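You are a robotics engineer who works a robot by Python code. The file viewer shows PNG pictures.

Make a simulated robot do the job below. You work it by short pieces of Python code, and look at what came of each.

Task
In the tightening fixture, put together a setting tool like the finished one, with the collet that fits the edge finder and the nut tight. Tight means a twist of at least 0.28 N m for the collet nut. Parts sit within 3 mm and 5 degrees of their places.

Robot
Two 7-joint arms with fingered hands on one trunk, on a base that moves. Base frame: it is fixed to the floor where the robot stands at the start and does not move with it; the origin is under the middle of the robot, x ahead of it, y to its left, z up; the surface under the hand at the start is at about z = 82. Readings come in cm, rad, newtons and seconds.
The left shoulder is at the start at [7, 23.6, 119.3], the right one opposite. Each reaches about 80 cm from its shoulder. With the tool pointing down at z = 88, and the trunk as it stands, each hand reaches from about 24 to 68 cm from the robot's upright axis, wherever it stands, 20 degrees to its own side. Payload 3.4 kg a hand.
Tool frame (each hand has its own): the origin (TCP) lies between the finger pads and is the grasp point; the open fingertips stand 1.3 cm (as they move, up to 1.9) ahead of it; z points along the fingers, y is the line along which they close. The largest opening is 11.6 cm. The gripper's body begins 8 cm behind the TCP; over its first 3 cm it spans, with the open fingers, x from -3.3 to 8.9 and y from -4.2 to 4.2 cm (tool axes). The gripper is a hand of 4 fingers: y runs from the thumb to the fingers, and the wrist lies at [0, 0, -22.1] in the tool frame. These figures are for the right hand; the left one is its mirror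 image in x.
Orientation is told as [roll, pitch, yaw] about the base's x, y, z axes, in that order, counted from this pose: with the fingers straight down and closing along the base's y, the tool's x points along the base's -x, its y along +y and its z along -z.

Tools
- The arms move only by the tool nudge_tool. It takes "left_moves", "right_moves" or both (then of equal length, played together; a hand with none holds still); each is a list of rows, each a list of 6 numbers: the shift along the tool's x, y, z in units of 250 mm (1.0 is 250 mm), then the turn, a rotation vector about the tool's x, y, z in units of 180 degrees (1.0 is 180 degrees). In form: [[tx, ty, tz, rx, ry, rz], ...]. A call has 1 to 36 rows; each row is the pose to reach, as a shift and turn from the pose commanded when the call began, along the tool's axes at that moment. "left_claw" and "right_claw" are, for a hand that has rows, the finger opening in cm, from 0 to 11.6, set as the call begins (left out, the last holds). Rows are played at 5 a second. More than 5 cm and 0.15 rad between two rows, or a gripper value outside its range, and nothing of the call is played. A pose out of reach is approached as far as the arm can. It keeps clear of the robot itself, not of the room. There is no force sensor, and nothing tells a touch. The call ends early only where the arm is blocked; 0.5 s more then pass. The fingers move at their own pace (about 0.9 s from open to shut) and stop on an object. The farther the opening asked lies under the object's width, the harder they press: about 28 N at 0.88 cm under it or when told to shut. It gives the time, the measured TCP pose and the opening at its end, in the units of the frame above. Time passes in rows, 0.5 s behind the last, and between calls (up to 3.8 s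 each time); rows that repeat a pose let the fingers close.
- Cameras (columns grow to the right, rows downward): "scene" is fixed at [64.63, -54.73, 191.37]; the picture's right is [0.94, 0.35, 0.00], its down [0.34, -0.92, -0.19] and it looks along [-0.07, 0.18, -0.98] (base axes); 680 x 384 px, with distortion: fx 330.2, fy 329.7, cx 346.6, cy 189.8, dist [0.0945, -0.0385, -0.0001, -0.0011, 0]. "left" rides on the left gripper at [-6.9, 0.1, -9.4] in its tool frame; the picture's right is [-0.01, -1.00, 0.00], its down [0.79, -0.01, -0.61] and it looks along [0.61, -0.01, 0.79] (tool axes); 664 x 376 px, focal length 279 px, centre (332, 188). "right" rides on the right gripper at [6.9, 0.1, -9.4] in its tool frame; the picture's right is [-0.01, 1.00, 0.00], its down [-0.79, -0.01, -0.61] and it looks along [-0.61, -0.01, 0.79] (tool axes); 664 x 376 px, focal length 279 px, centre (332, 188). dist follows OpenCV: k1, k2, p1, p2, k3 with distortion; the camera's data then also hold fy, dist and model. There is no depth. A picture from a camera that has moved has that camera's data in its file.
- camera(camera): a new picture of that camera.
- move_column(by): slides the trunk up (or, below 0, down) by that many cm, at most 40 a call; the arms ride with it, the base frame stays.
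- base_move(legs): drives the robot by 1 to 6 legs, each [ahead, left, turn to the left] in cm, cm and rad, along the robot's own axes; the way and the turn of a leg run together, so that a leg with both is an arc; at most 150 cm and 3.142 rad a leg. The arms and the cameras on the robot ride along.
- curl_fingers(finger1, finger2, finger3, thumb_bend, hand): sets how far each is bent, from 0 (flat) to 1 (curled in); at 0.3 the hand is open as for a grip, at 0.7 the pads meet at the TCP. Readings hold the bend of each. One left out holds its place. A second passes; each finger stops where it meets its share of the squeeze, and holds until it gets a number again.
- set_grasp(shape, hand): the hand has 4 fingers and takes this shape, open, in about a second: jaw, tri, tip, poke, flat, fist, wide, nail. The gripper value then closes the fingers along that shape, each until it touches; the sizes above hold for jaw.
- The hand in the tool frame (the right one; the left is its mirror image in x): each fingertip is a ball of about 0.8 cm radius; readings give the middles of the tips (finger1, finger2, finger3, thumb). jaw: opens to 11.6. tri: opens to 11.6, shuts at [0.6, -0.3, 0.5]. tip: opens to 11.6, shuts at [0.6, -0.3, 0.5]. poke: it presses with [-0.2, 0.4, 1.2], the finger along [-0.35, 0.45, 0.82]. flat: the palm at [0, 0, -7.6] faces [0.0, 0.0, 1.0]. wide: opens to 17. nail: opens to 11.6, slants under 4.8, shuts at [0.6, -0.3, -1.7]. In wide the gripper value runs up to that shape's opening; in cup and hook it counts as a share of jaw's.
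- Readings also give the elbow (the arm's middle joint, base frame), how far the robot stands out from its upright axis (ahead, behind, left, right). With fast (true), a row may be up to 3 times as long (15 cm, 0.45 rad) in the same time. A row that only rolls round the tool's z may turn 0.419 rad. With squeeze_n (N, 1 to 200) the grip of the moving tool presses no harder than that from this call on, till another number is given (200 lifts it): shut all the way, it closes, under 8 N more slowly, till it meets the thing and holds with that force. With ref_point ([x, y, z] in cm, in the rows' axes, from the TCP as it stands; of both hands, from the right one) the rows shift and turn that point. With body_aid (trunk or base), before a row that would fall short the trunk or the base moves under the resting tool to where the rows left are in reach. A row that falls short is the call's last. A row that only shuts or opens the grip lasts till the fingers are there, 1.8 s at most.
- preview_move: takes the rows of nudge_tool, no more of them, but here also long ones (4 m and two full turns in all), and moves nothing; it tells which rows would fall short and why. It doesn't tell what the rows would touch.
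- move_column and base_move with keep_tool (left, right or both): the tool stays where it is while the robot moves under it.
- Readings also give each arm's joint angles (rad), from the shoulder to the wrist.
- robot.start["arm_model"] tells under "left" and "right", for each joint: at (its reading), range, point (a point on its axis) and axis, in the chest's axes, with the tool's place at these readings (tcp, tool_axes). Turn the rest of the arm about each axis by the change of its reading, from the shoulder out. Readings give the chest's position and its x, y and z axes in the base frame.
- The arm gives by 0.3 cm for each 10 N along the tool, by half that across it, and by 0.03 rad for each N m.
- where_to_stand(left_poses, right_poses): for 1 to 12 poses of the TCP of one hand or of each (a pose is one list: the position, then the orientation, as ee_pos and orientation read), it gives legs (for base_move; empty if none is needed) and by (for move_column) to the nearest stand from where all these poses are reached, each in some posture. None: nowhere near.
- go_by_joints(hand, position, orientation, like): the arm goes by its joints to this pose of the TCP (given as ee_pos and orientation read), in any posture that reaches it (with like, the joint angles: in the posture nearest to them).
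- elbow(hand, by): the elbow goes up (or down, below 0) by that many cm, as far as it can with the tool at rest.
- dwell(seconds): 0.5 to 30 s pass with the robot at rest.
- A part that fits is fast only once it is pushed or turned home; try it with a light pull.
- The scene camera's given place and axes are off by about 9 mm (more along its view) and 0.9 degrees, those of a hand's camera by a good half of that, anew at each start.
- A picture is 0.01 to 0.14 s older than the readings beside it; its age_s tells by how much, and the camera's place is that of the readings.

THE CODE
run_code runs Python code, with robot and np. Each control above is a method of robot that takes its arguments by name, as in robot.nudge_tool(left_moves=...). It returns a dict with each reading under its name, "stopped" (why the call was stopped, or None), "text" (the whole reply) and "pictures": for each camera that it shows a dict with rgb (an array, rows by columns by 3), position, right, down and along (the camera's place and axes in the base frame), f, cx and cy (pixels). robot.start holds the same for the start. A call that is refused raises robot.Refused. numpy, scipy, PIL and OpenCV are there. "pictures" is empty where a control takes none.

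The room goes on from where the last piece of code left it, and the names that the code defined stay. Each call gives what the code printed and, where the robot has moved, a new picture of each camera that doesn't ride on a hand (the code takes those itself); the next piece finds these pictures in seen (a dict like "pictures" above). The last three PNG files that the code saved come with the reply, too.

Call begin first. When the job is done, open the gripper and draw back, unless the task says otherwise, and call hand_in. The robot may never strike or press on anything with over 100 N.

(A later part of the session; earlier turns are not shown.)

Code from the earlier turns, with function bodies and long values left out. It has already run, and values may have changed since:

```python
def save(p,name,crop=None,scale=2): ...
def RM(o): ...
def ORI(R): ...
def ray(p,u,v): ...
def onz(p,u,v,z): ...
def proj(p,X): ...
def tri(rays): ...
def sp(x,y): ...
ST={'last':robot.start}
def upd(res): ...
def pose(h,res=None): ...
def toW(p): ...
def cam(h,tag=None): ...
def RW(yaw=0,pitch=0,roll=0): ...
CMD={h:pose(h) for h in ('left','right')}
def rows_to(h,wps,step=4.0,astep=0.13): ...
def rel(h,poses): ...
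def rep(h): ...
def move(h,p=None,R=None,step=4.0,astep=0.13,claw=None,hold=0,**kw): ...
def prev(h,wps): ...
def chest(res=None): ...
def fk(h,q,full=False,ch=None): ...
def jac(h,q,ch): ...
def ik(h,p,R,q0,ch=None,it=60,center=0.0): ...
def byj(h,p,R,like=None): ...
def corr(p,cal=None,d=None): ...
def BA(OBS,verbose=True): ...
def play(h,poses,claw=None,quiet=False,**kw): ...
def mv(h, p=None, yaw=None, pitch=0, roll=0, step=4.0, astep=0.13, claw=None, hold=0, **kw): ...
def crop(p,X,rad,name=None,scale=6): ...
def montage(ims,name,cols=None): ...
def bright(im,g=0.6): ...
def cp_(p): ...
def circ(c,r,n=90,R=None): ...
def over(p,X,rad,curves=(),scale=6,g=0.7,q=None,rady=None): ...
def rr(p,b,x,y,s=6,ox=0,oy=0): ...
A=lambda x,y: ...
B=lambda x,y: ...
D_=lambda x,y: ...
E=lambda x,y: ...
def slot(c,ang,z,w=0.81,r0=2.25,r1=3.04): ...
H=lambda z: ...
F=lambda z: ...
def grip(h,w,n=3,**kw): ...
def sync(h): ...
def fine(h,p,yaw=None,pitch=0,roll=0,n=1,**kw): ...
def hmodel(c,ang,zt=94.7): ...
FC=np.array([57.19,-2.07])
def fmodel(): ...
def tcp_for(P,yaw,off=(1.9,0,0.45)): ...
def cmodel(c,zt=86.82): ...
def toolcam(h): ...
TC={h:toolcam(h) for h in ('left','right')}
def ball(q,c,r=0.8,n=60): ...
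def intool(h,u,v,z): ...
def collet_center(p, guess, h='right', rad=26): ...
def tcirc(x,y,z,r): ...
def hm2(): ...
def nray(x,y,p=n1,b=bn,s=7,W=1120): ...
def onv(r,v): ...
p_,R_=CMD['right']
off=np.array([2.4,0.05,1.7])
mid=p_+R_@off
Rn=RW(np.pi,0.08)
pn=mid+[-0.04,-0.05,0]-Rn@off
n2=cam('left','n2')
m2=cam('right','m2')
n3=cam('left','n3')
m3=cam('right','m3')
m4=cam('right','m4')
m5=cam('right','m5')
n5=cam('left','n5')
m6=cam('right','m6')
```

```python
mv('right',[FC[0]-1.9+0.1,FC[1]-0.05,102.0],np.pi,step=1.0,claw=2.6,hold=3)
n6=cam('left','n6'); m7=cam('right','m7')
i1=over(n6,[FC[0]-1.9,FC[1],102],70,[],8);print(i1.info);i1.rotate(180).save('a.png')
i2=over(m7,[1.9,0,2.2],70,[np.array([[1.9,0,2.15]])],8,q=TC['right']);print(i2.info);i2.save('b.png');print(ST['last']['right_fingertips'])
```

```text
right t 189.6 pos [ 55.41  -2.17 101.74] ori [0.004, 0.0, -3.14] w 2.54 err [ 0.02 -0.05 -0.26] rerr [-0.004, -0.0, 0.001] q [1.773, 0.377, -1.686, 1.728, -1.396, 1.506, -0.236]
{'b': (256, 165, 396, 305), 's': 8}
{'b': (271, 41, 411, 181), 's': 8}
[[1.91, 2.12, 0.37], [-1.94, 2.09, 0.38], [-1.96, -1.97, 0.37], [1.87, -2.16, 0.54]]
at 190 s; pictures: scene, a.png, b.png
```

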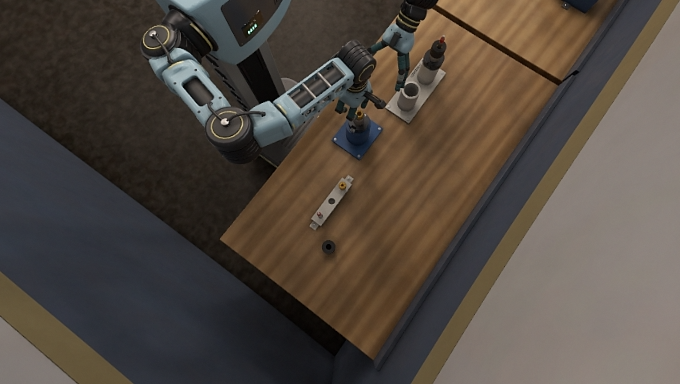

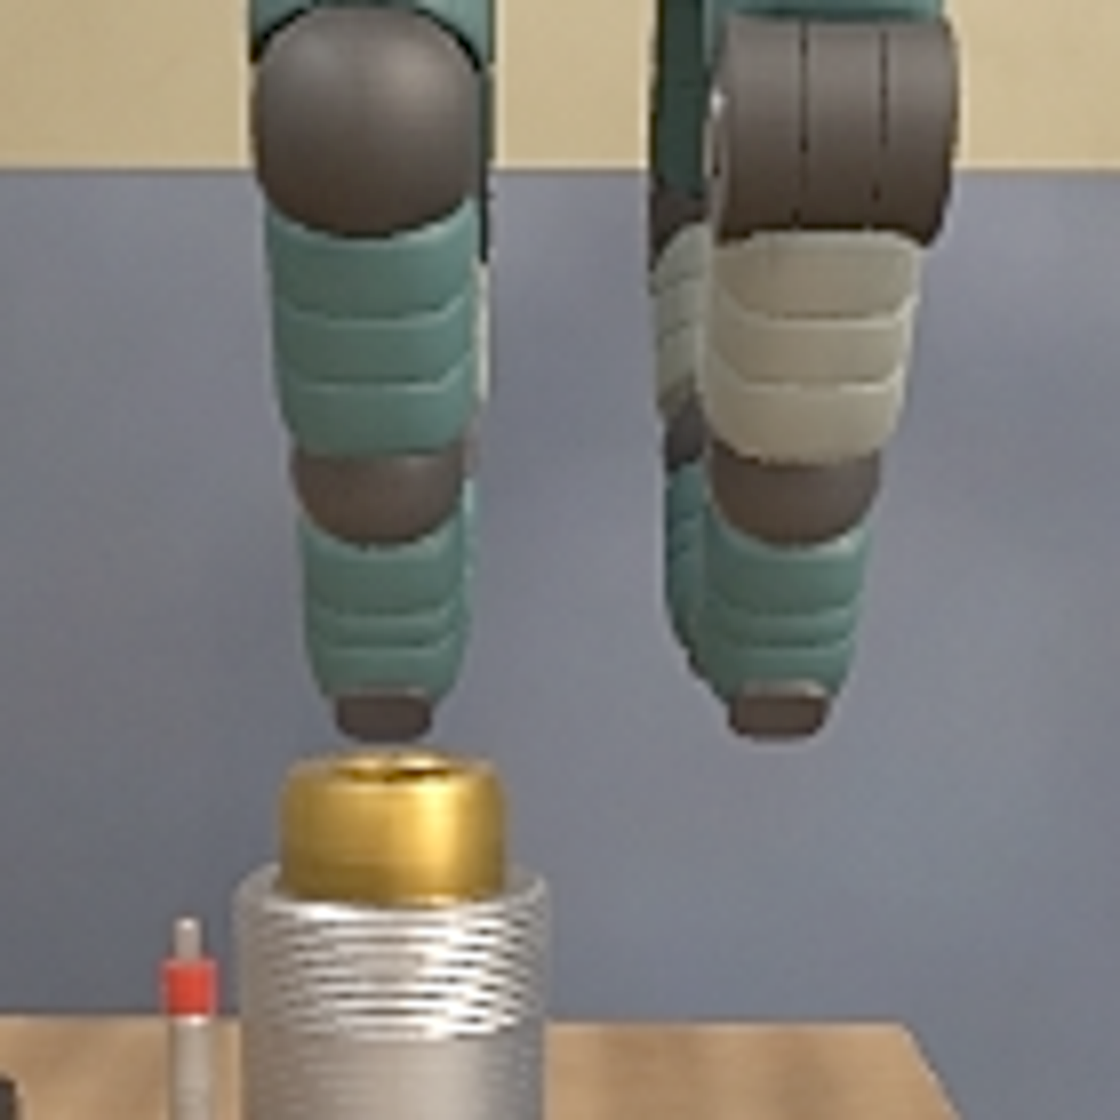

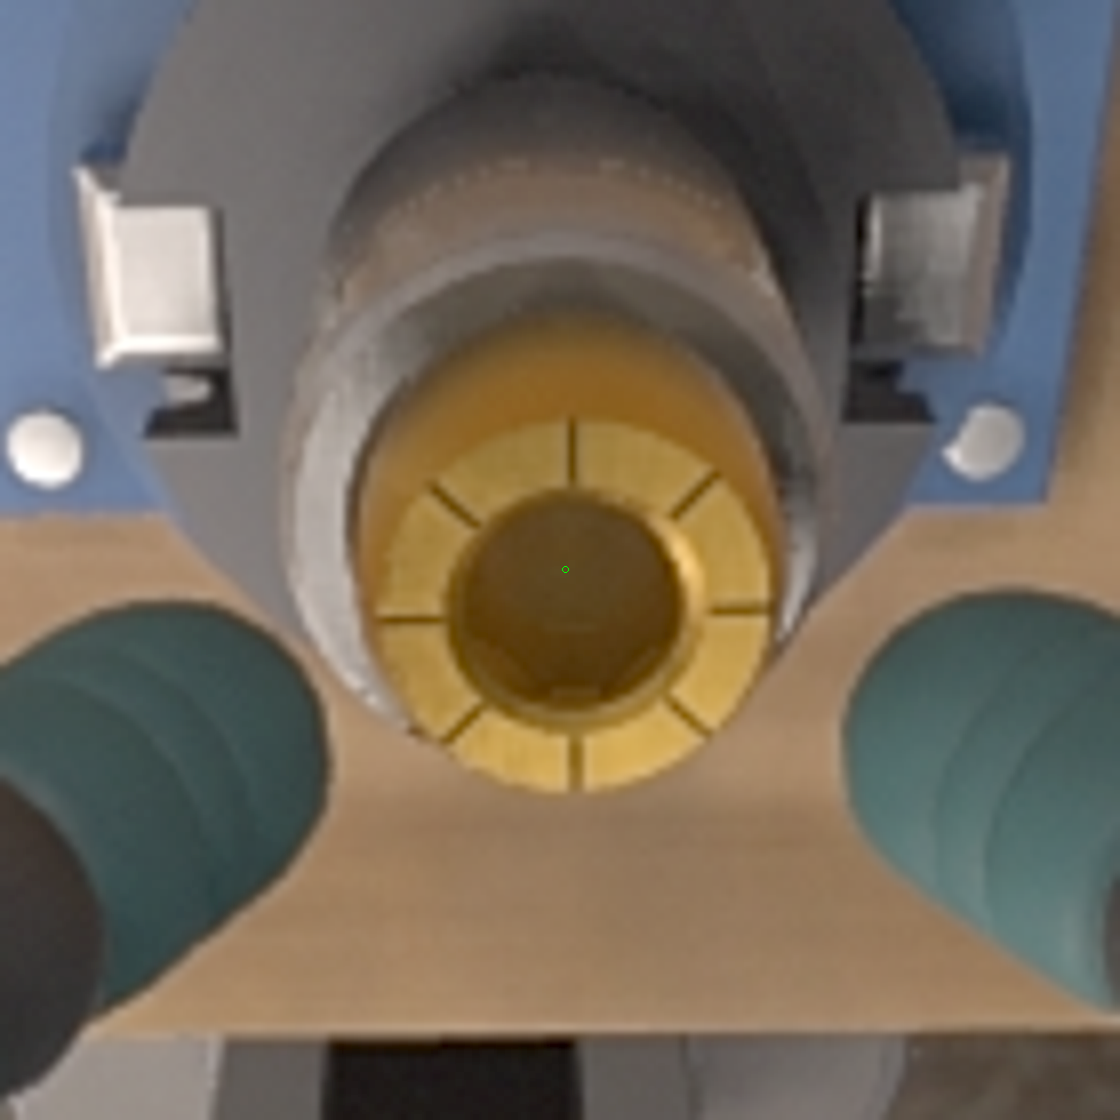

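```python
def nr(p,im,x,y):
    b=im.info['b'];s=im.info['s'];return ray(corr(p),b[0]+(im.width-x)/s,b[1]+(im.height-y)/s)
a=onv(nr(n6,i1,393,765),-2.07);f1=onv(nr(n6,i1,385,715),-2.1+2.5);f2=onv(nr(n6,i1,779,715),-2.1+2.5);fb=onv(nr(n6,i1,385,742),-2.1+2.3);ht=onv(nr(n6,i1,393,885),-2.07)
print('collet',a,'holder',ht,'f',f1,f2,fb,'xtool',a[0]-(f1[0]+f2[0])/2)
def tr(im,x,y,z,h='right'):
    b=im.info['b'];s=im.info['s'];return intool(h,b[0]+x/s,b[1]+y/s,z)
for z in (1.8,1.9,2.0): print(tr(i2,575,615,z))
print('collet radius',(tr(i2,768,609,1.9)-tr(i2,381,620,1.9))/2,(tr(i2,690,612,1.9)-tr(i2,448,618,1.9))/2,(tr(i2,683,600,2.0)-tr(i2,465,604,2.0))/2)
```

```text
collet [57.03 -2.07 99.83] holder [57.04 -2.07 98.54] f [ 56.96   0.4  100.69] [ 53.26   0.4  100.71] [ 56.98   0.2  100.41] xtool 1.9185587035878342
[1.79 0.04 1.8 ]
[1.74 0.04 1.9 ]
[1.7  0.05 2.  ]
collet radius [0.02 1.05 0.  ] [0.01 0.66 0.  ] [0.  0.6 0. ]
at 190 s; pictures: none, as the robot has not moved
```

```python
TC['right']['position']=TC['right']['position']+[0.2,0,0]
EF=np.array([64.04,-32.08])
mv('right',CMD['right'][0]+[0,0,5],step=2,claw=3.4)
mv('right',[EF[0]-1.9+0.1,EF[1],104],np.pi,step=3)
mv('right',[EF[0]-1.9+0.1,EF[1],94.5],np.pi,step=2,hold=3)
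e1=cam('right','e1')
def efm(x,y,ztip): return [tcirc(x,y,ztip,.3),tcirc(x,y,ztip+1.1,.6),tcirc(x,y,ztip+7.3,.7)]
i1=over(e1,[1.9,0,5],45,efm(1.9,0,e1['tcp'][2]-91.38),10,q=TC['right'],rady=55);print(i1.info);i1.save('a.png')
```

```text
right t 190.8 pos [ 55.13  -2.05 106.77] ori [0.004, 0.002, -3.14] w 3.39 err [-0.26  0.07 -0.23] rerr [-0.004, -0.002, 0.001] q [1.841, 0.372, -1.616, 1.696, -1.321, 1.593, -0.248]
right t 194.2 pos [ 62.26 -32.16 103.61] ori [0.004, 0.0, -3.14] w 3.44 err [ 0.02 -0.08 -0.39] rerr [-0.004, -0.0, 0.001] q [1.824, 1.056, -1.719, 1.627, -1.449, 1.634, -1.005]
right t 195.9 pos [ 62.27 -32.14  94.35] ori [0.004, 0.0, -3.14] w 3.44 err [ 0.03 -0.06 -0.15] rerr [-0.004, -0.0, 0.001] q [1.649, 1.056, -1.773, 1.634, -1.546, 1.433, -0.997]
{'b': (294, 39, 384, 149), 's': 10}
at 196 s; pictures: scene, a.png
```

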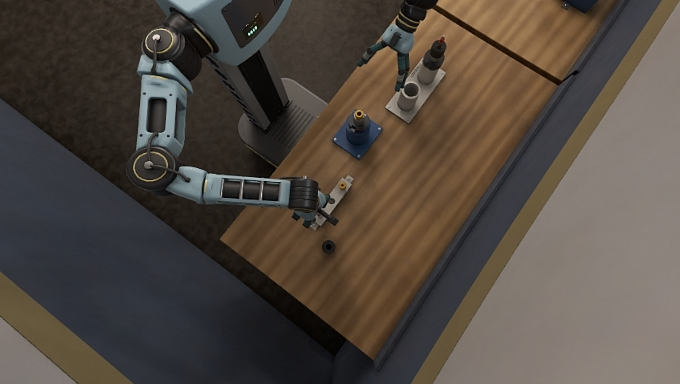

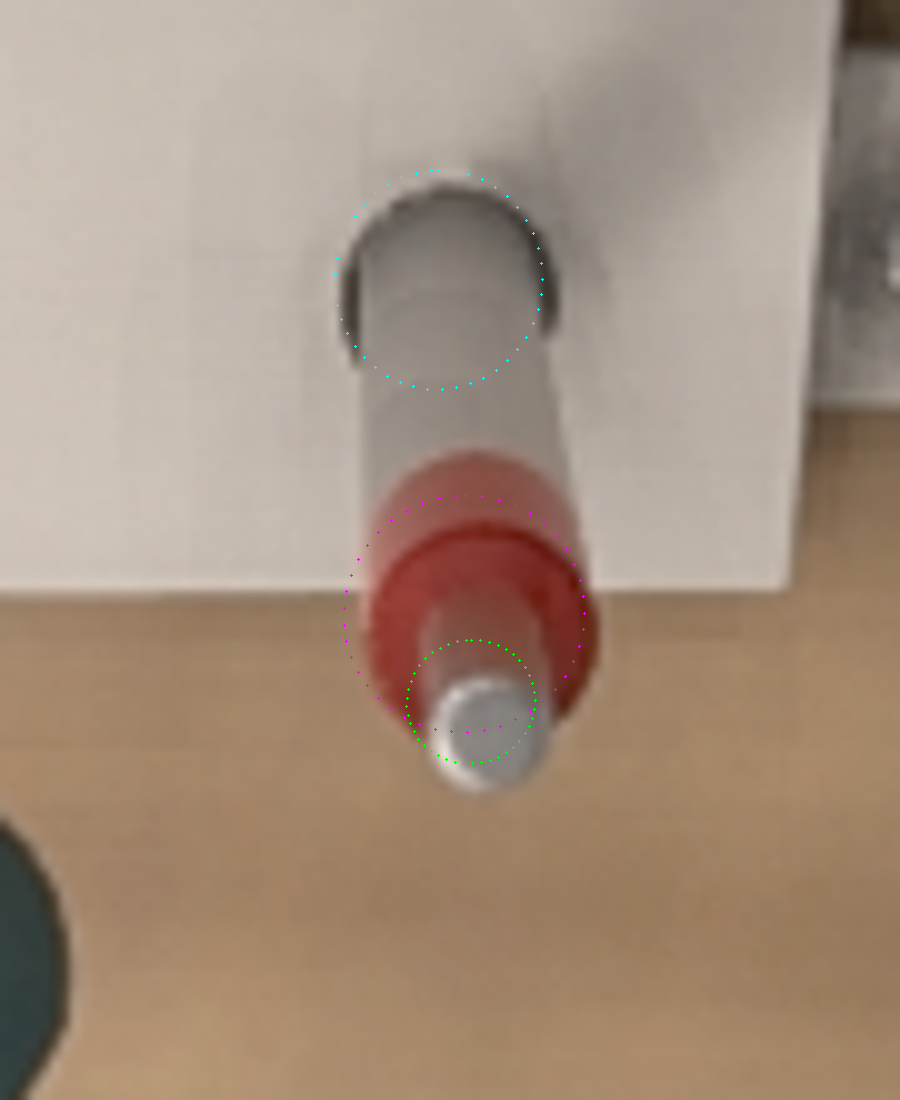

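```python
T=CMD['right'][0]+[-0.15,-0.08,0]
mv('right',[T[0],T[1],88.85],step=1.0,hold=3)
e2=cam('right','e2'); n7=cam('left','n7')
i1=over(e2,[1.9,0,0],70,efm(1.9,0,e2['tcp'][2]-91.38),6,q=TC['right'],rady=85);print(i1.info);i1.save('a.png')
over(n7,[*EF,88],30,[],14).rotate(180).save('b.png')
```

```text
right t 197.8 pos [ 61.98 -31.95  88.8 ] ori [0.004, 0.0, -3.14] w 3.44 err [-0.11  0.21 -0.05] rerr [-0.004, -0.0, 0.001] q [1.541, 1.035, -1.805, 1.606, -1.6, 1.311, -0.993]
{'b': (273, 54, 413, 224), 's': 6}
at 198 s; pictures: scene, a.png, b.png
```

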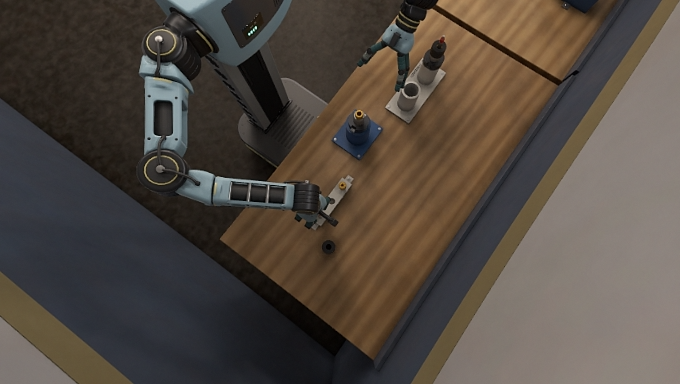

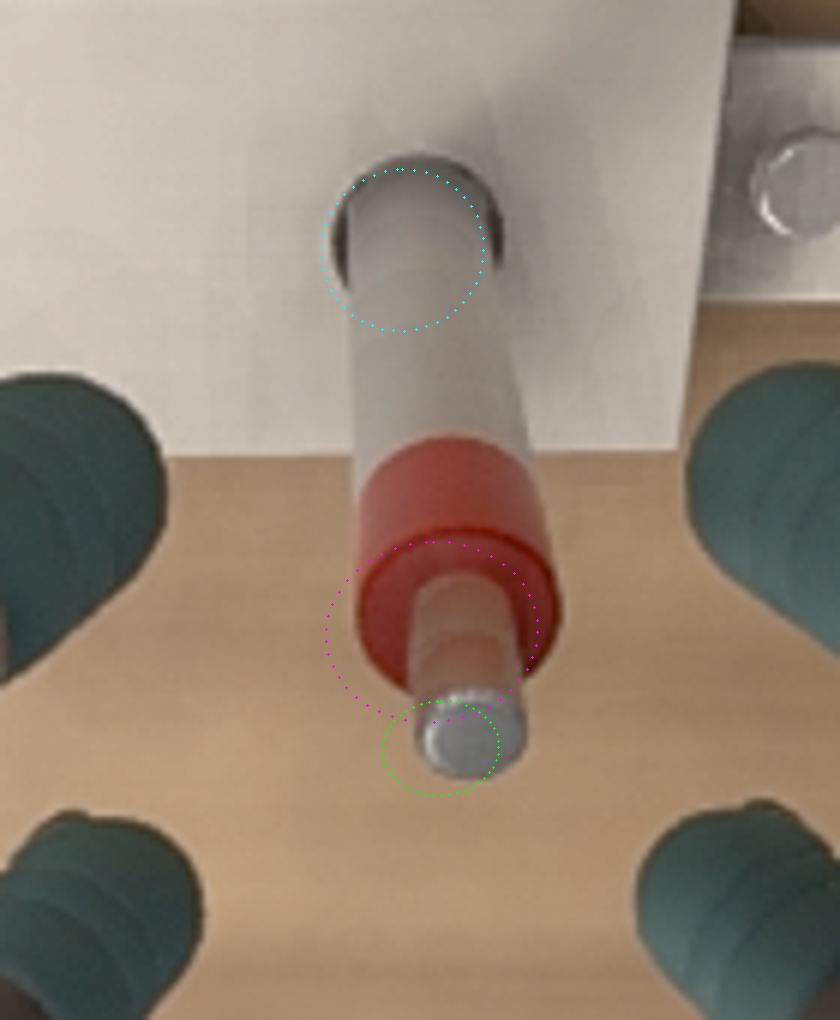

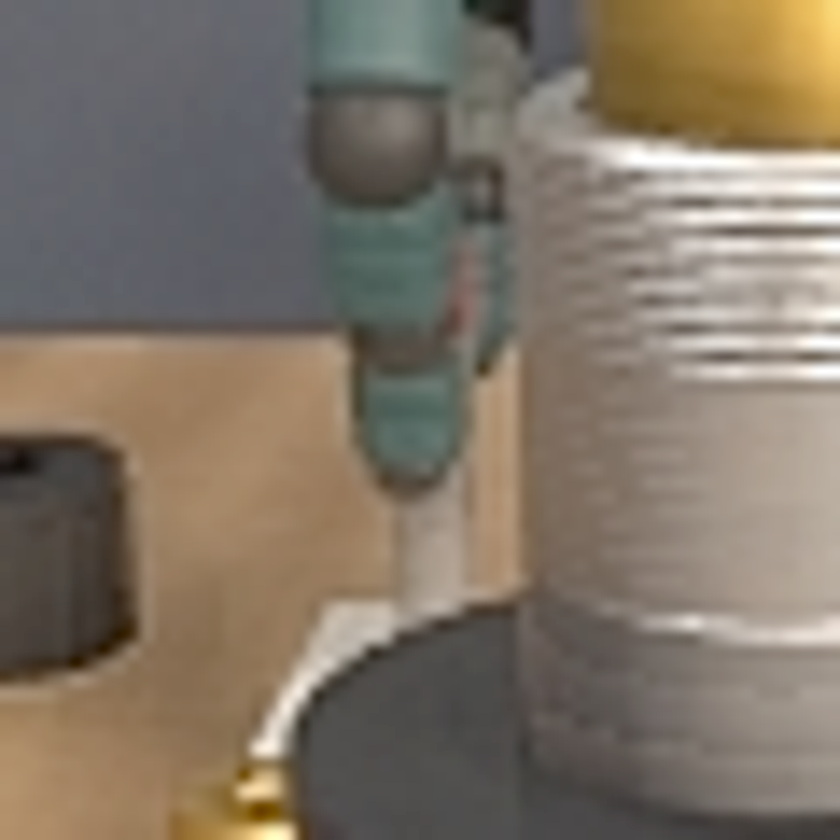

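```python
T=CMD['right'][0]+[0.07,-0.17,0]
mv('right',T,hold=3,claw=2.0)
e3=cam('right','e3')
def zest(p,h='right'): return (p['tcp'][2]+(corr(p)['position']-p['R']@TC[h]['position'])[2])/2
print(zest(e2),zest(e3))
i1=over(e3,[1.9,0,0],60,efm(1.9,0,zest(e3)-91.38),6,q=TC['right'],rady=85);print(i1.info);i1.save('a.png')
```

```text
right t 198.9 pos [ 62.13 -32.29  88.7 ] ori [0.004, 0.0, -3.14] w 2.03 err [-0.03  0.04 -0.15] rerr [-0.004, -0.0, 0.001] q [1.539, 1.033, -1.805, 1.599, -1.6, 1.309, -0.998]
88.92532676759828 88.75052407958277
{'b': (283, 54, 403, 224), 's': 6}
at 199 s; pictures: scene, a.png
```

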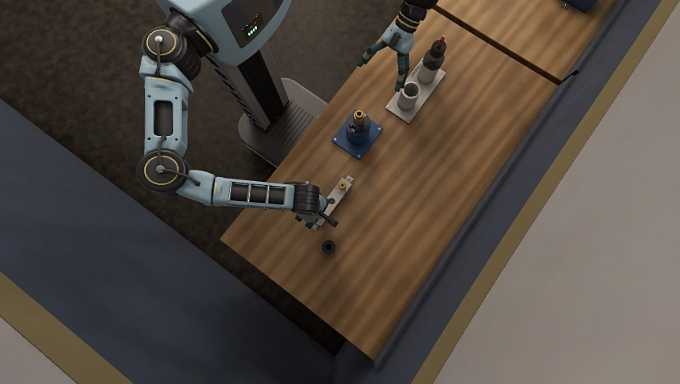

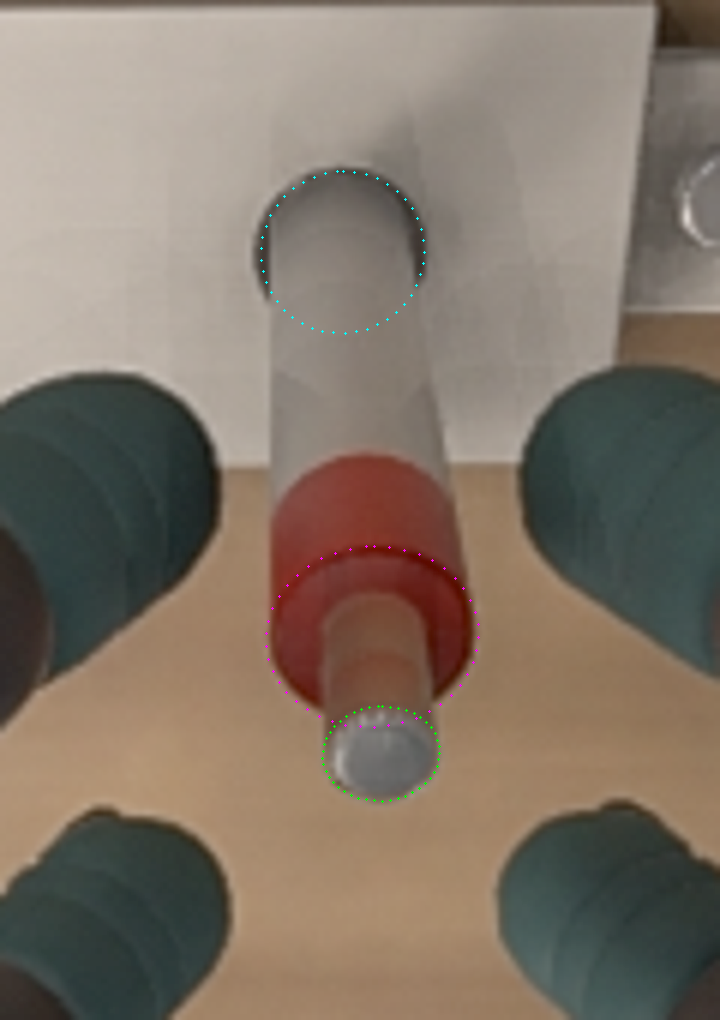

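```python
grip('right',0,6,squeeze_n=10); rep('right')
e4=cam('right','e4')
mv('right',CMD['right'][0]+[0,0,1.0],step=0.4,hold=2); print(ST['last']['right_fingertips'])
e5=cam('right','e5')
upd(robot.dwell(seconds=2)); e6=cam('right','e6')
zt=zest(e3)-91.38
montage([over(e,[1.9,0,0],40,efm(1.9,0,zt),6,q=TC['right'],rady=85) for e in (e4,e5,e6)],'a.png')
```

```text
right claw 0 -> 0.76 [0.68, 0.71, 0.71, 0.66] [[1.87, 1.11, 0.37], [-1.88, 0.55, 0.33], [-1.91, -0.47, 0.47], [1.89, -1.16, 0.4]]
right t 200.8 pos [ 62.13 -32.29  88.68] ori [0.004, 0.0, -3.14] w 0.76 err [-0.03  0.04 -0.17] rerr [-0.004, -0.0, 0.001] q [1.539, 1.033, -1.805, 1.599, -1.6, 1.309, -0.998]
right t 201.9 pos [ 62.17 -32.32  89.68] ori [0.004, 0.0, -3.14] w 0.76 err [ 0.01  0.01 -0.17] rerr [-0.004, -0.0, 0.001] q [1.546, 1.038, -1.801, 1.602, -1.597, 1.319, -1.002]
[[1.87, 1.11, 0.37], [-1.88, 0.55, 0.33], [-1.91, -0.47, 0.47], [1.89, -1.16, 0.4]]
at 204 s; pictures: scene, a.png
```

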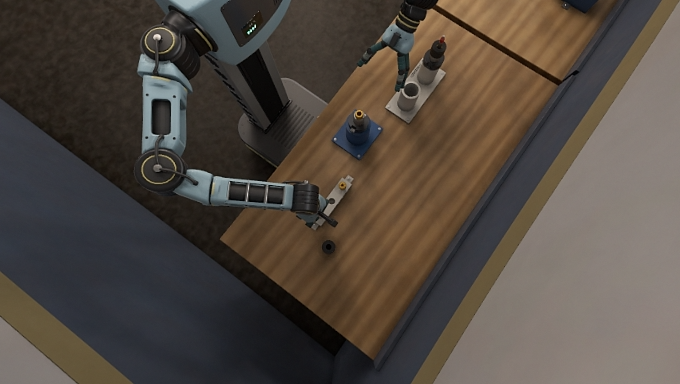

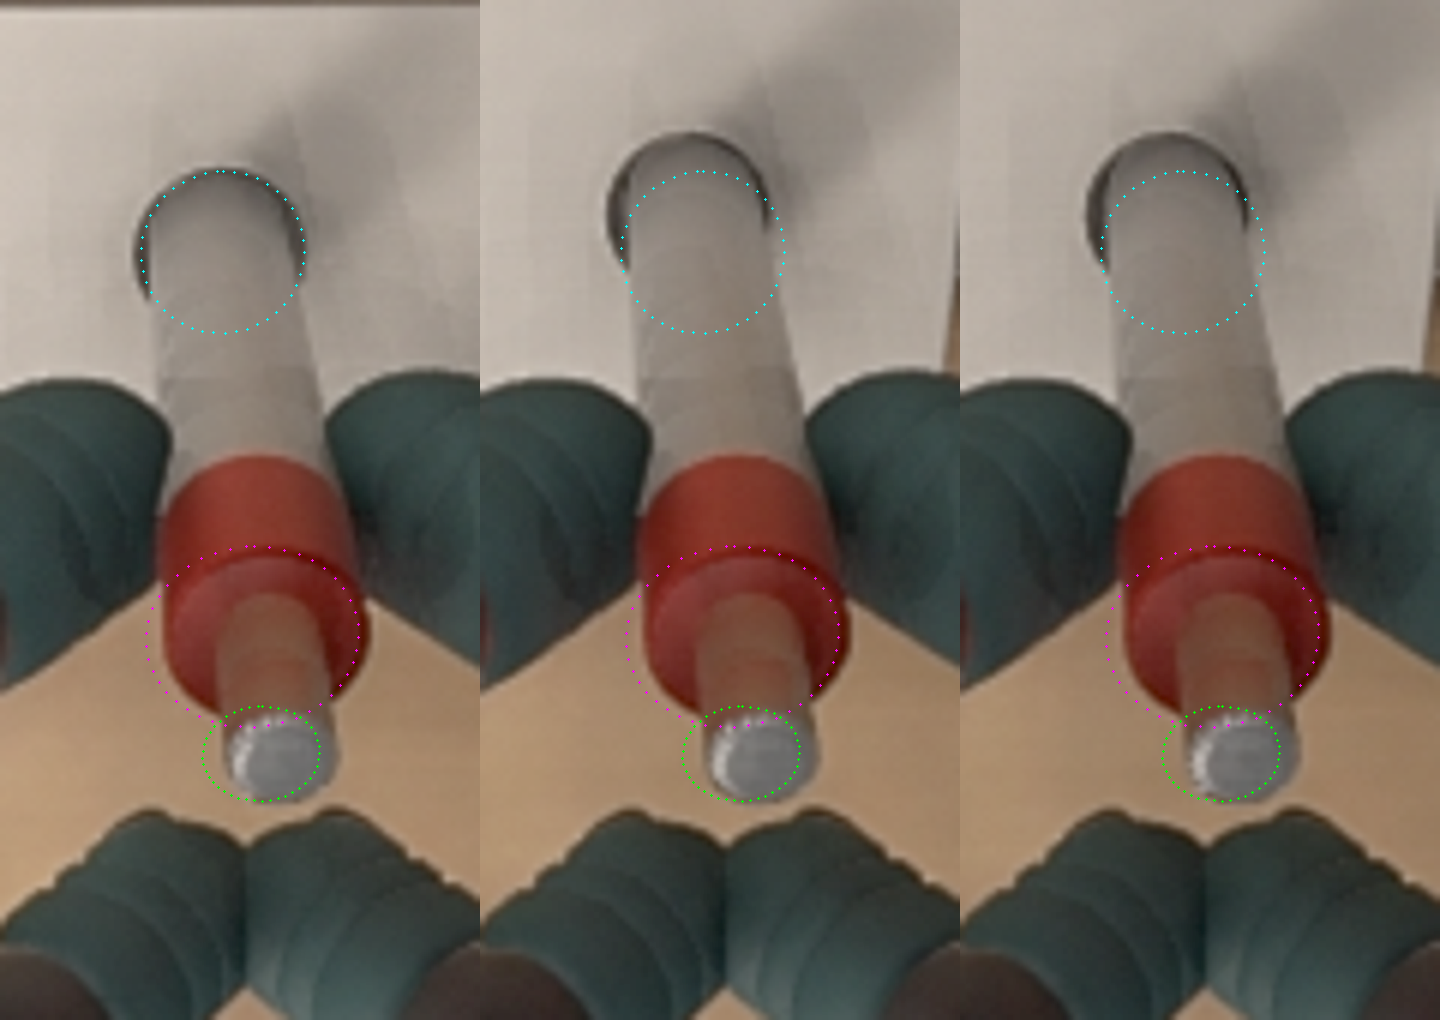

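```python
mv('right',CMD['right'][0]*[1,1,0]+[0,0,93],step=0.7)
mv('right',CMD['right'][0]*[1,1,0]+[0,0,110],step=2)
mv('right',[FC[0]-1.9,FC[1],110],step=2,hold=1)
mv('right',[FC[0]-1.9,FC[1],107.6],step=0.8,hold=3)
e7=cam('right','e7'); n8=cam('left','n8')
i1=over(e7,[1.9,0,2],45,efm(1.9,0,zt),7,q=TC['right'],rady=85);print(i1.info);i1.save('a.png')
i2=over(n8,[*FC,104],50,[np.array([[*FC,94.7],[*FC,112]])],7,rady=85);print(i2.info);i2.rotate(180).save('b.png')
```

```text
right t 205.4 pos [ 62.15 -32.04  92.83] ori [0.004, 0.0, -3.14] w 0.76 err [-0.01  0.29 -0.17] rerr [-0.004, -0.0, 0.001] q [1.595, 1.054, -1.768, 1.628, -1.574, 1.393, -0.997]
right t 207.9 pos [ 61.91 -32.3  109.88] ori [0.003, 0.0, -3.14] w 0.76 err [-0.25  0.03 -0.12] rerr [-0.003, -0.0, 0.001] q [1.902, 1.023, -1.648, 1.567, -1.401, 1.775, -1.016]
right t 212.5 pos [ 55.26  -1.8  109.75] ori [0.004, 0.0, -3.14] w 0.76 err [-0.03  0.27 -0.25] rerr [-0.004, -0.0, 0.001] q [1.876, 0.358, -1.573, 1.658, -1.281, 1.651, -0.258]
right t 213.7 pos [ 55.13  -2.02 107.41] ori [0.004, 0.0, -3.14] w 0.76 err [-0.16  0.05 -0.19] rerr [-0.004, -0.0, 0.001] q [1.84, 0.367, -1.599, 1.688, -1.318, 1.613, -0.248]
{'b': (296, 32, 386, 202), 's': 7}
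{'b': (298, 174, 398, 344), 's': 7}
at 214 s; pictures: scene, a.png, b.png
```

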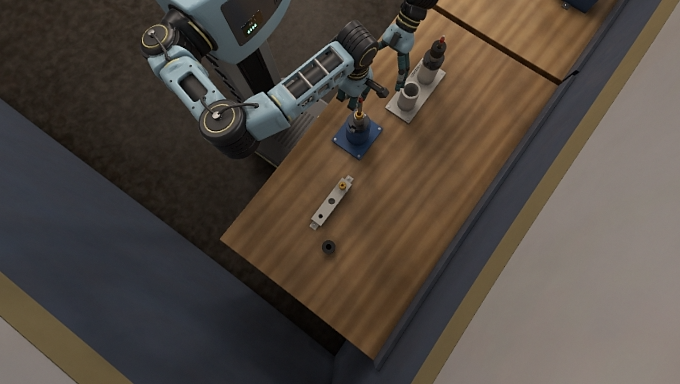

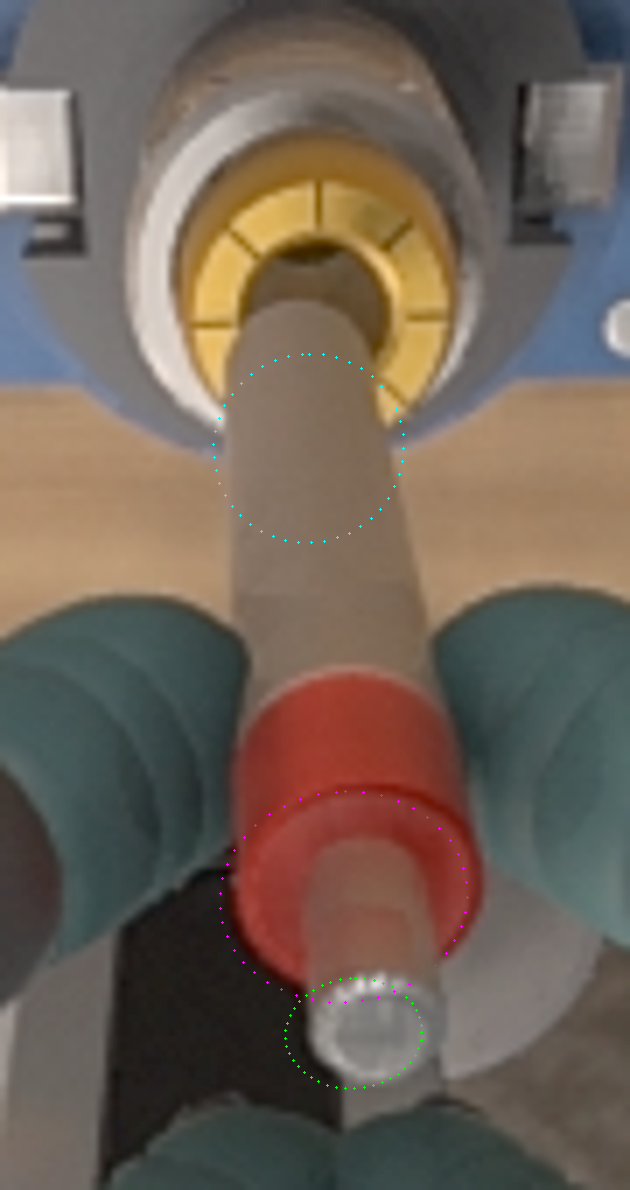

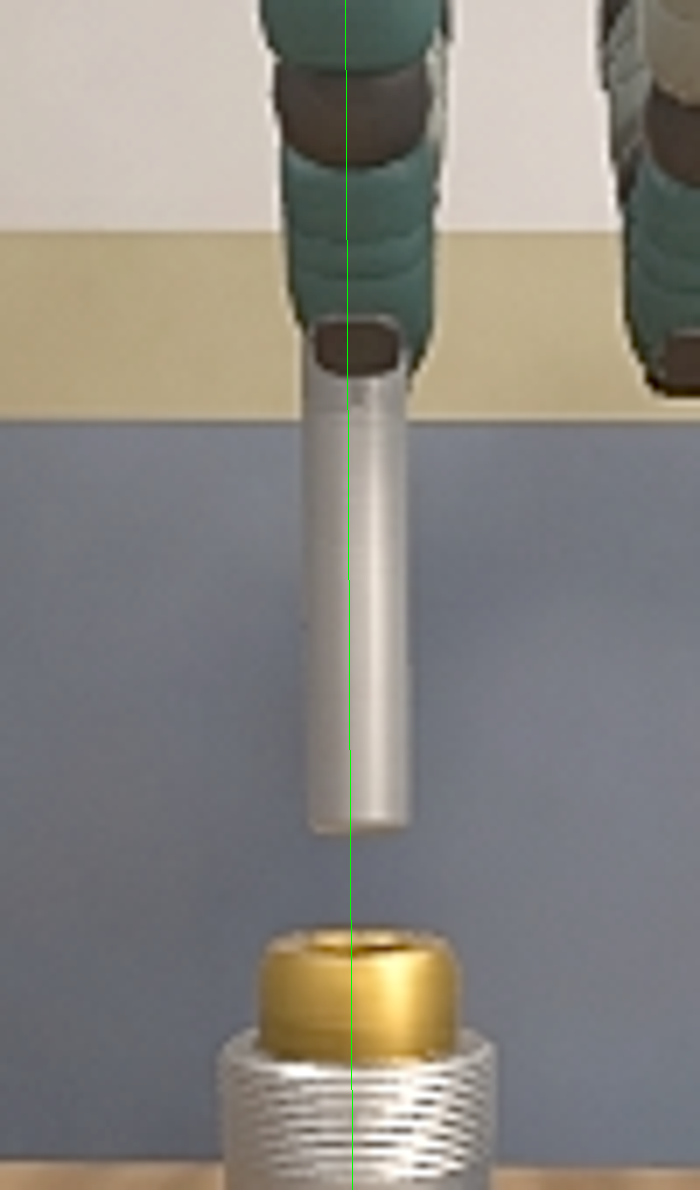

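```python
def look2(name='a.png',zt_=6.5):
    e=cam('right'); n=cam('left')
    i1=over(e,[1.9,0,zt_],30,[],12,q=TC['right']); i2=over(n,[*FC,100.3],30,[],12).rotate(180)
    montage([i1,i2],name); return e,n
mv('right',CMD['right'][0]+[0,-0.18,-1.0],step=0.4,hold=3)
e8,n9=look2()
```

```text
right t 215.0 pos [ 55.27  -2.15 106.48] ori [0.004, 0.0, -3.14] w 0.76 err [-0.02  0.1  -0.12] rerr [-0.004, -0.0, 0.001] q [1.824, 0.377, -1.611, 1.702, -1.335, 1.595, -0.246]
at 215 s; pictures: scene, a.png
```

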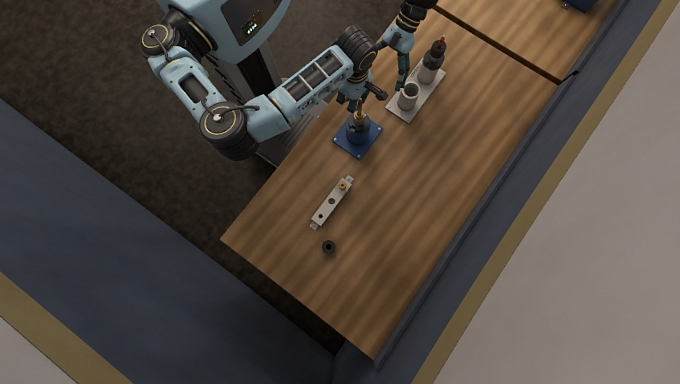

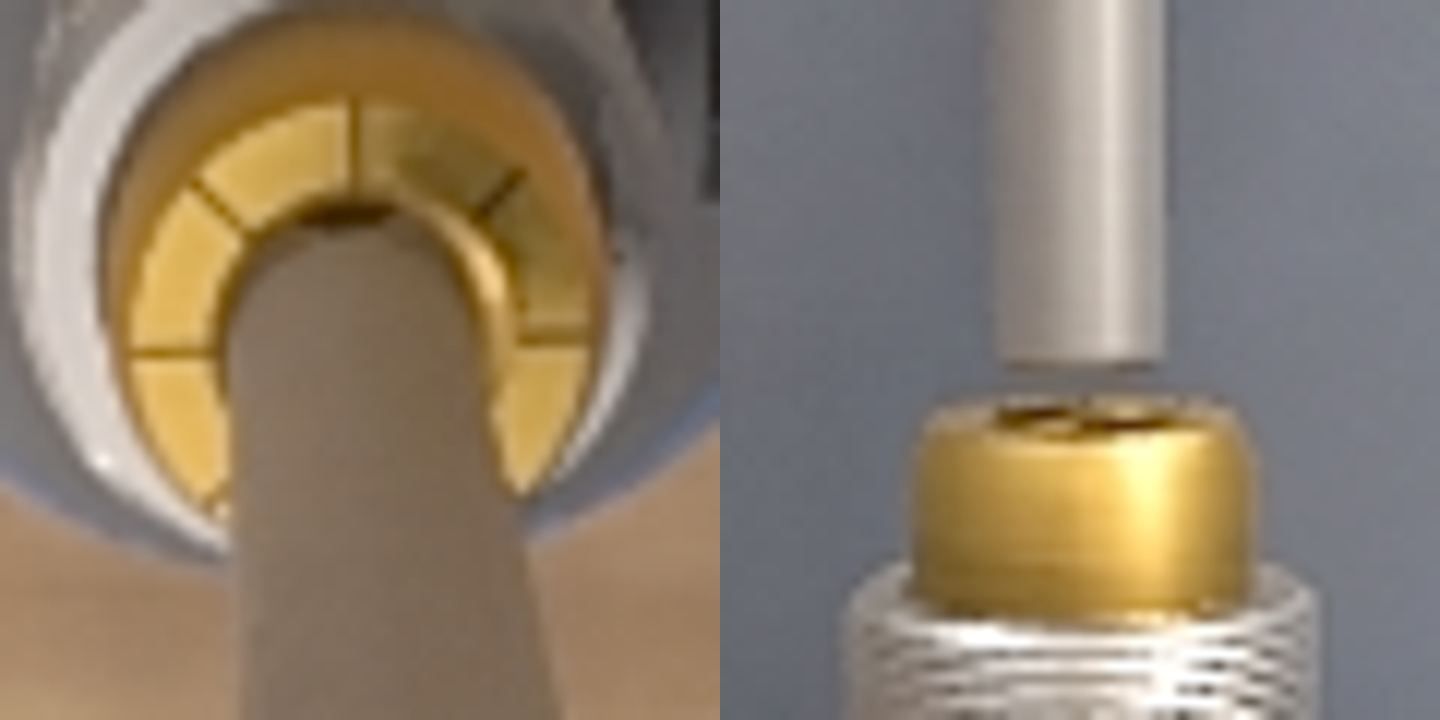

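```python
mv('right',CMD['right'][0]+[-0.01,-0.03,-0.9],step=0.15,hold=2)
e9,n10=look2(zt_=5.8)
montage([over(e,[1.9,0,0],40,efm(1.9,0,zt),5,q=TC['right'],rady=85) for e in (e8,e9)],'b.png')
```

```text
right t 216.9 pos [ 55.2   -2.16 105.64] ori [0.004, 0.0, -3.14] w 0.76 err [-0.08  0.12 -0.06] rerr [-0.004, -0.0, 0.001] q [1.812, 0.379, -1.621, 1.712, -1.349, 1.581, -0.243]
at 217 s; pictures: scene, a.png, b.png
```

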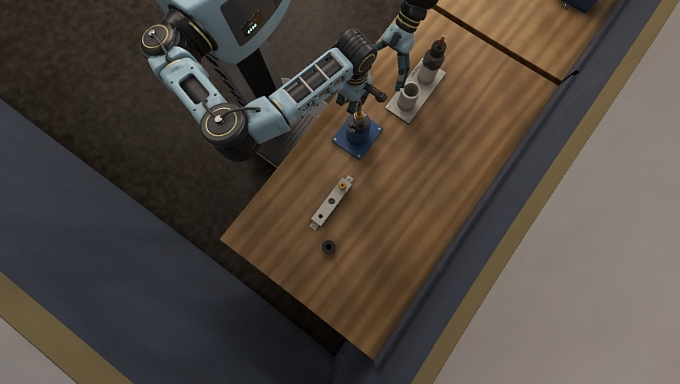

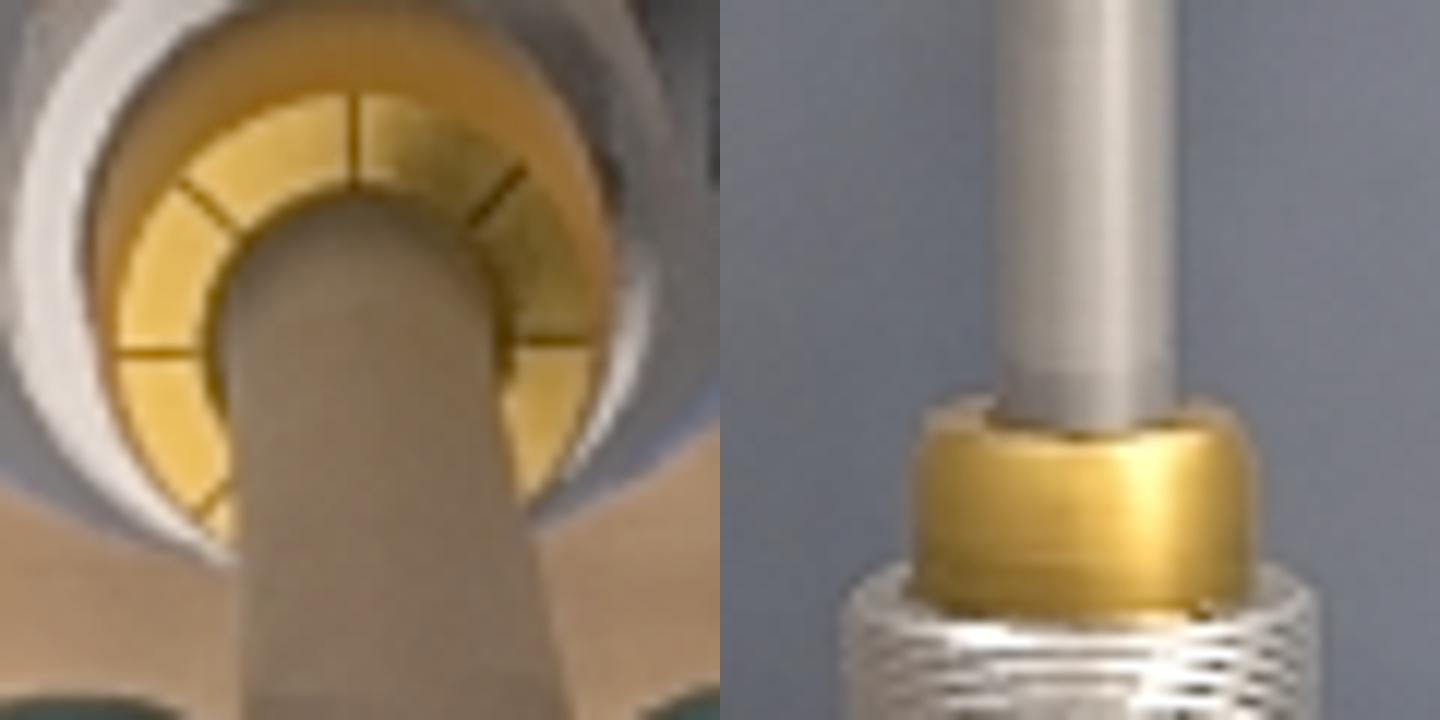

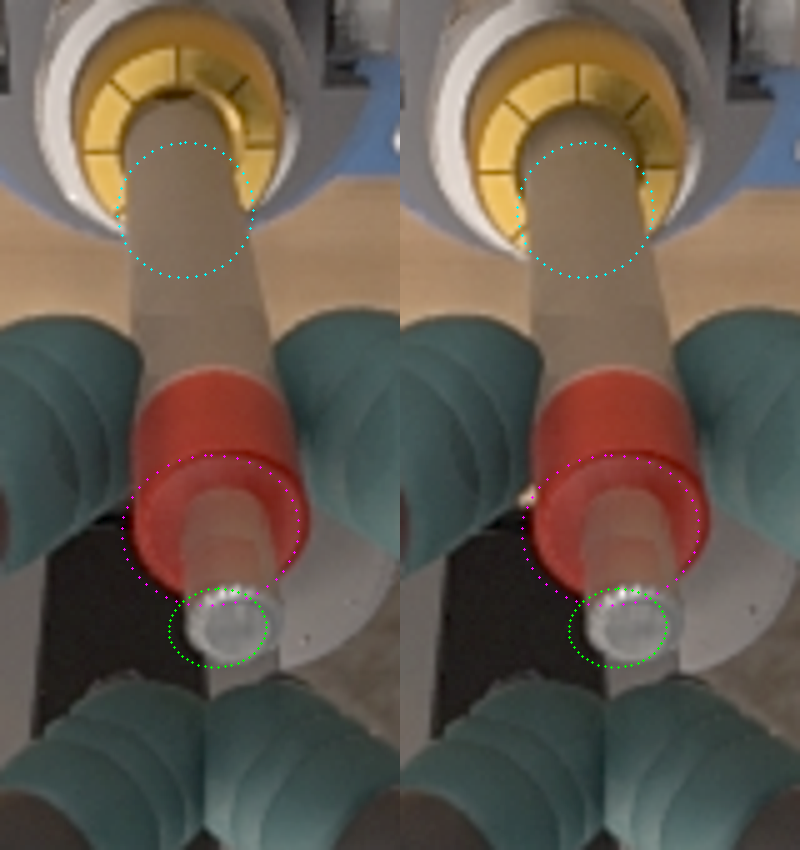

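```python
T=CMD['right'][0]
mv('right',[T[0],T[1]+0.03,103.8],step=0.3,hold=1); ea=cam('right')
mv('right',[T[0],T[1]+0.05,102.6],step=0.3,hold=1); eb=cam('right')
mv('right',[T[0],T[1]+0.05,102.05],step=0.2,hold=2); ec=cam('right'); nc=cam('left')
montage([over(e,[1.9,0,0],40,efm(1.9,0,zt),5,q=TC['right'],rady=85) for e in (ea,eb,ec)],'b.png')
over(nc,[*FC,100.3],50,[],8).rotate(180).save('a.png')
```

```text
right t 218.8 pos [ 55.21  -2.13 103.6 ] ori [0.004, 0.0, -3.14] w 0.76 err [-0.07  0.12 -0.2 ] rerr [-0.004, -0.0, 0.001] q [1.78, 0.38, -1.644, 1.724, -1.382, 1.548, -0.236]
right t 220.2 pos [ 55.06  -2.07 102.39] ori [0.004, 0.0, -3.14] w 0.76 err [-0.22  0.16 -0.21] rerr [-0.004, -0.0, 0.001] q [1.763, 0.382, -1.66, 1.733, -1.403, 1.527, -0.23]
right t 221.3 pos [ 55.18  -2.13 101.99] ori [0.004, 0.002, -3.14] w 0.77 err [-0.1   0.1  -0.06] rerr [-0.004, -0.002, 0.001] q [1.754, 0.382, -1.665, 1.735, -1.414, 1.52, -0.229]
at 221 s; pictures: scene, b.png, a.png
```

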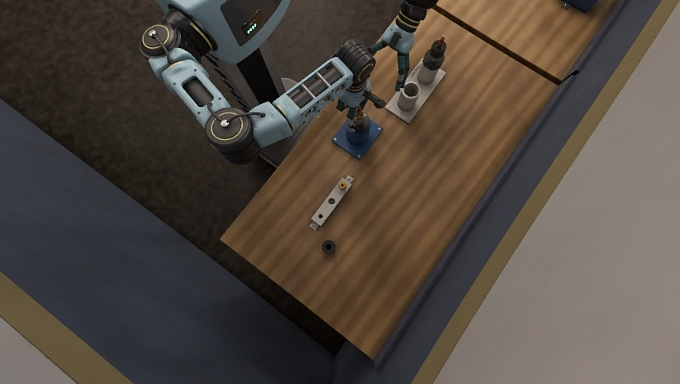

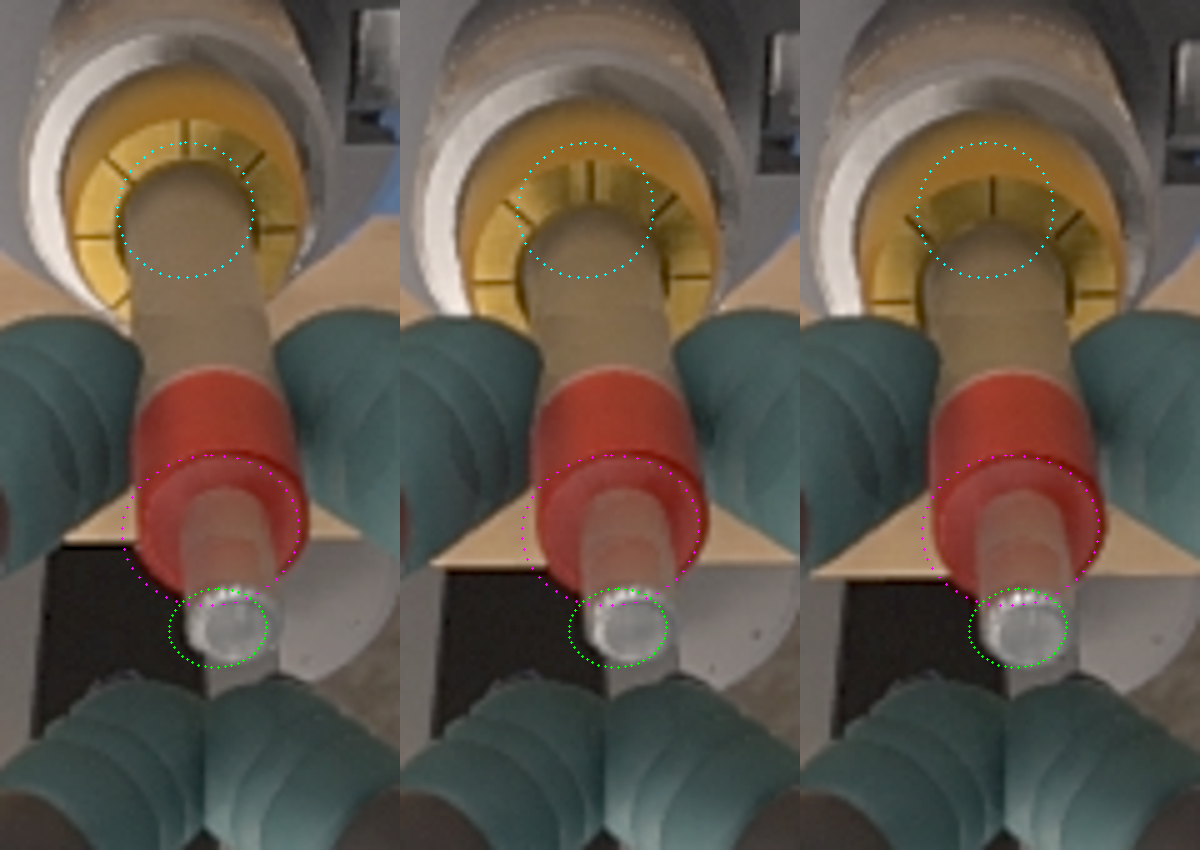

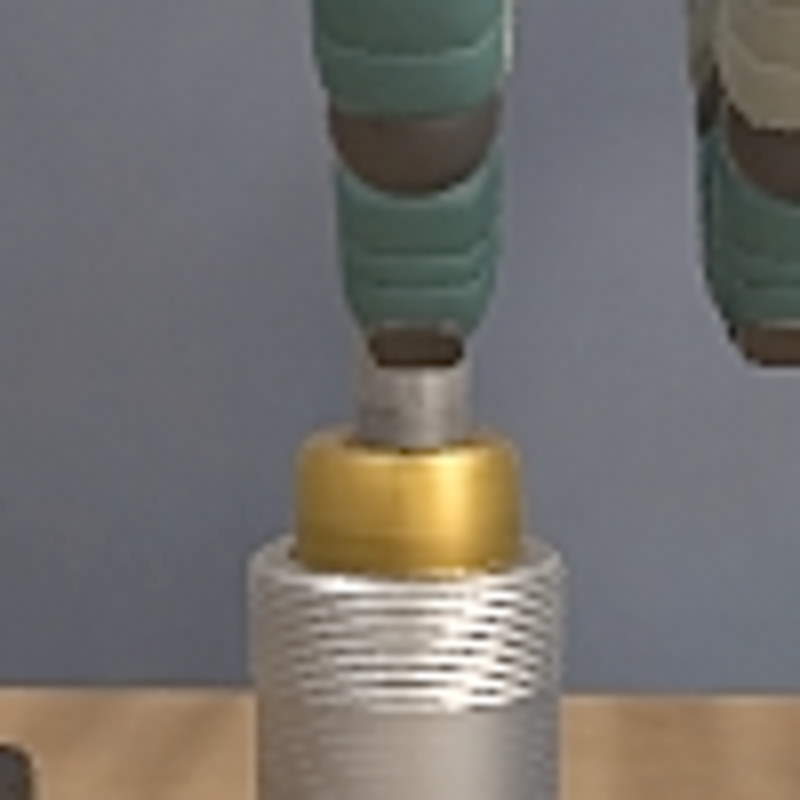

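```python
T=CMD['right'][0]
mv('right',T+[0,0,-0.25],step=0.15,hold=2); ed=cam('right')
mv('right',T+[0,0,0.0],step=0.3,hold=0)
grip('right',3.6,4); ee=cam('right')
mv('right',[T[0],T[1],109],step=1.2,hold=2); eg=cam('right'); nd=cam('left')
montage([over(e,[1.9,0,0],40,efm(1.9,0,zt),5,q=TC['right'],rady=85) for e in (ec,ed,ee)],'b.png')
i2=over(nd,[*FC,101],50,[circ([*FC,104.8],.3),circ([*FC,98.65],1.55),circ([*FC,94.7],3.15)],8,rady=70);i2.rotate(180).save('a.png')
```

```text
right t 222.2 pos [ 55.14  -2.23 101.86] ori [0.003, 0.009, -3.139] w 0.78 err [-0.14  0.    0.06] rerr [-0.003, -0.009, 0.002] q [1.752, 0.386, -1.667, 1.74, -1.419, 1.515, -0.229]
right t 222.6 pos [ 55.15  -2.21 101.87] ori [0.003, 0.009, -3.139] w 0.78 err [-0.13  0.02 -0.18] rerr [-0.003, -0.009, 0.002] q [1.752, 0.384, -1.667, 1.738, -1.417, 1.517, -0.229]
right claw 3.6 -> 3.54 [0.58, 0.58, 0.58, 0.58] [[1.9, 2.64, 0.5], [-1.86, 2.42, 0.48], [-1.9, -2.63, 0.52], [1.91, -2.67, 0.46]]
right t 226.3 pos [ 55.29  -2.08 108.82] ori [0.003, 0.004, -3.14] w 3.54 err [ 0.01  0.15 -0.18] rerr [-0.003, -0.004, 0.001] q [1.873, 0.37, -1.59, 1.677, -1.288, 1.632, -0.258]
at 226 s; pictures: scene, b.png, a.png
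```

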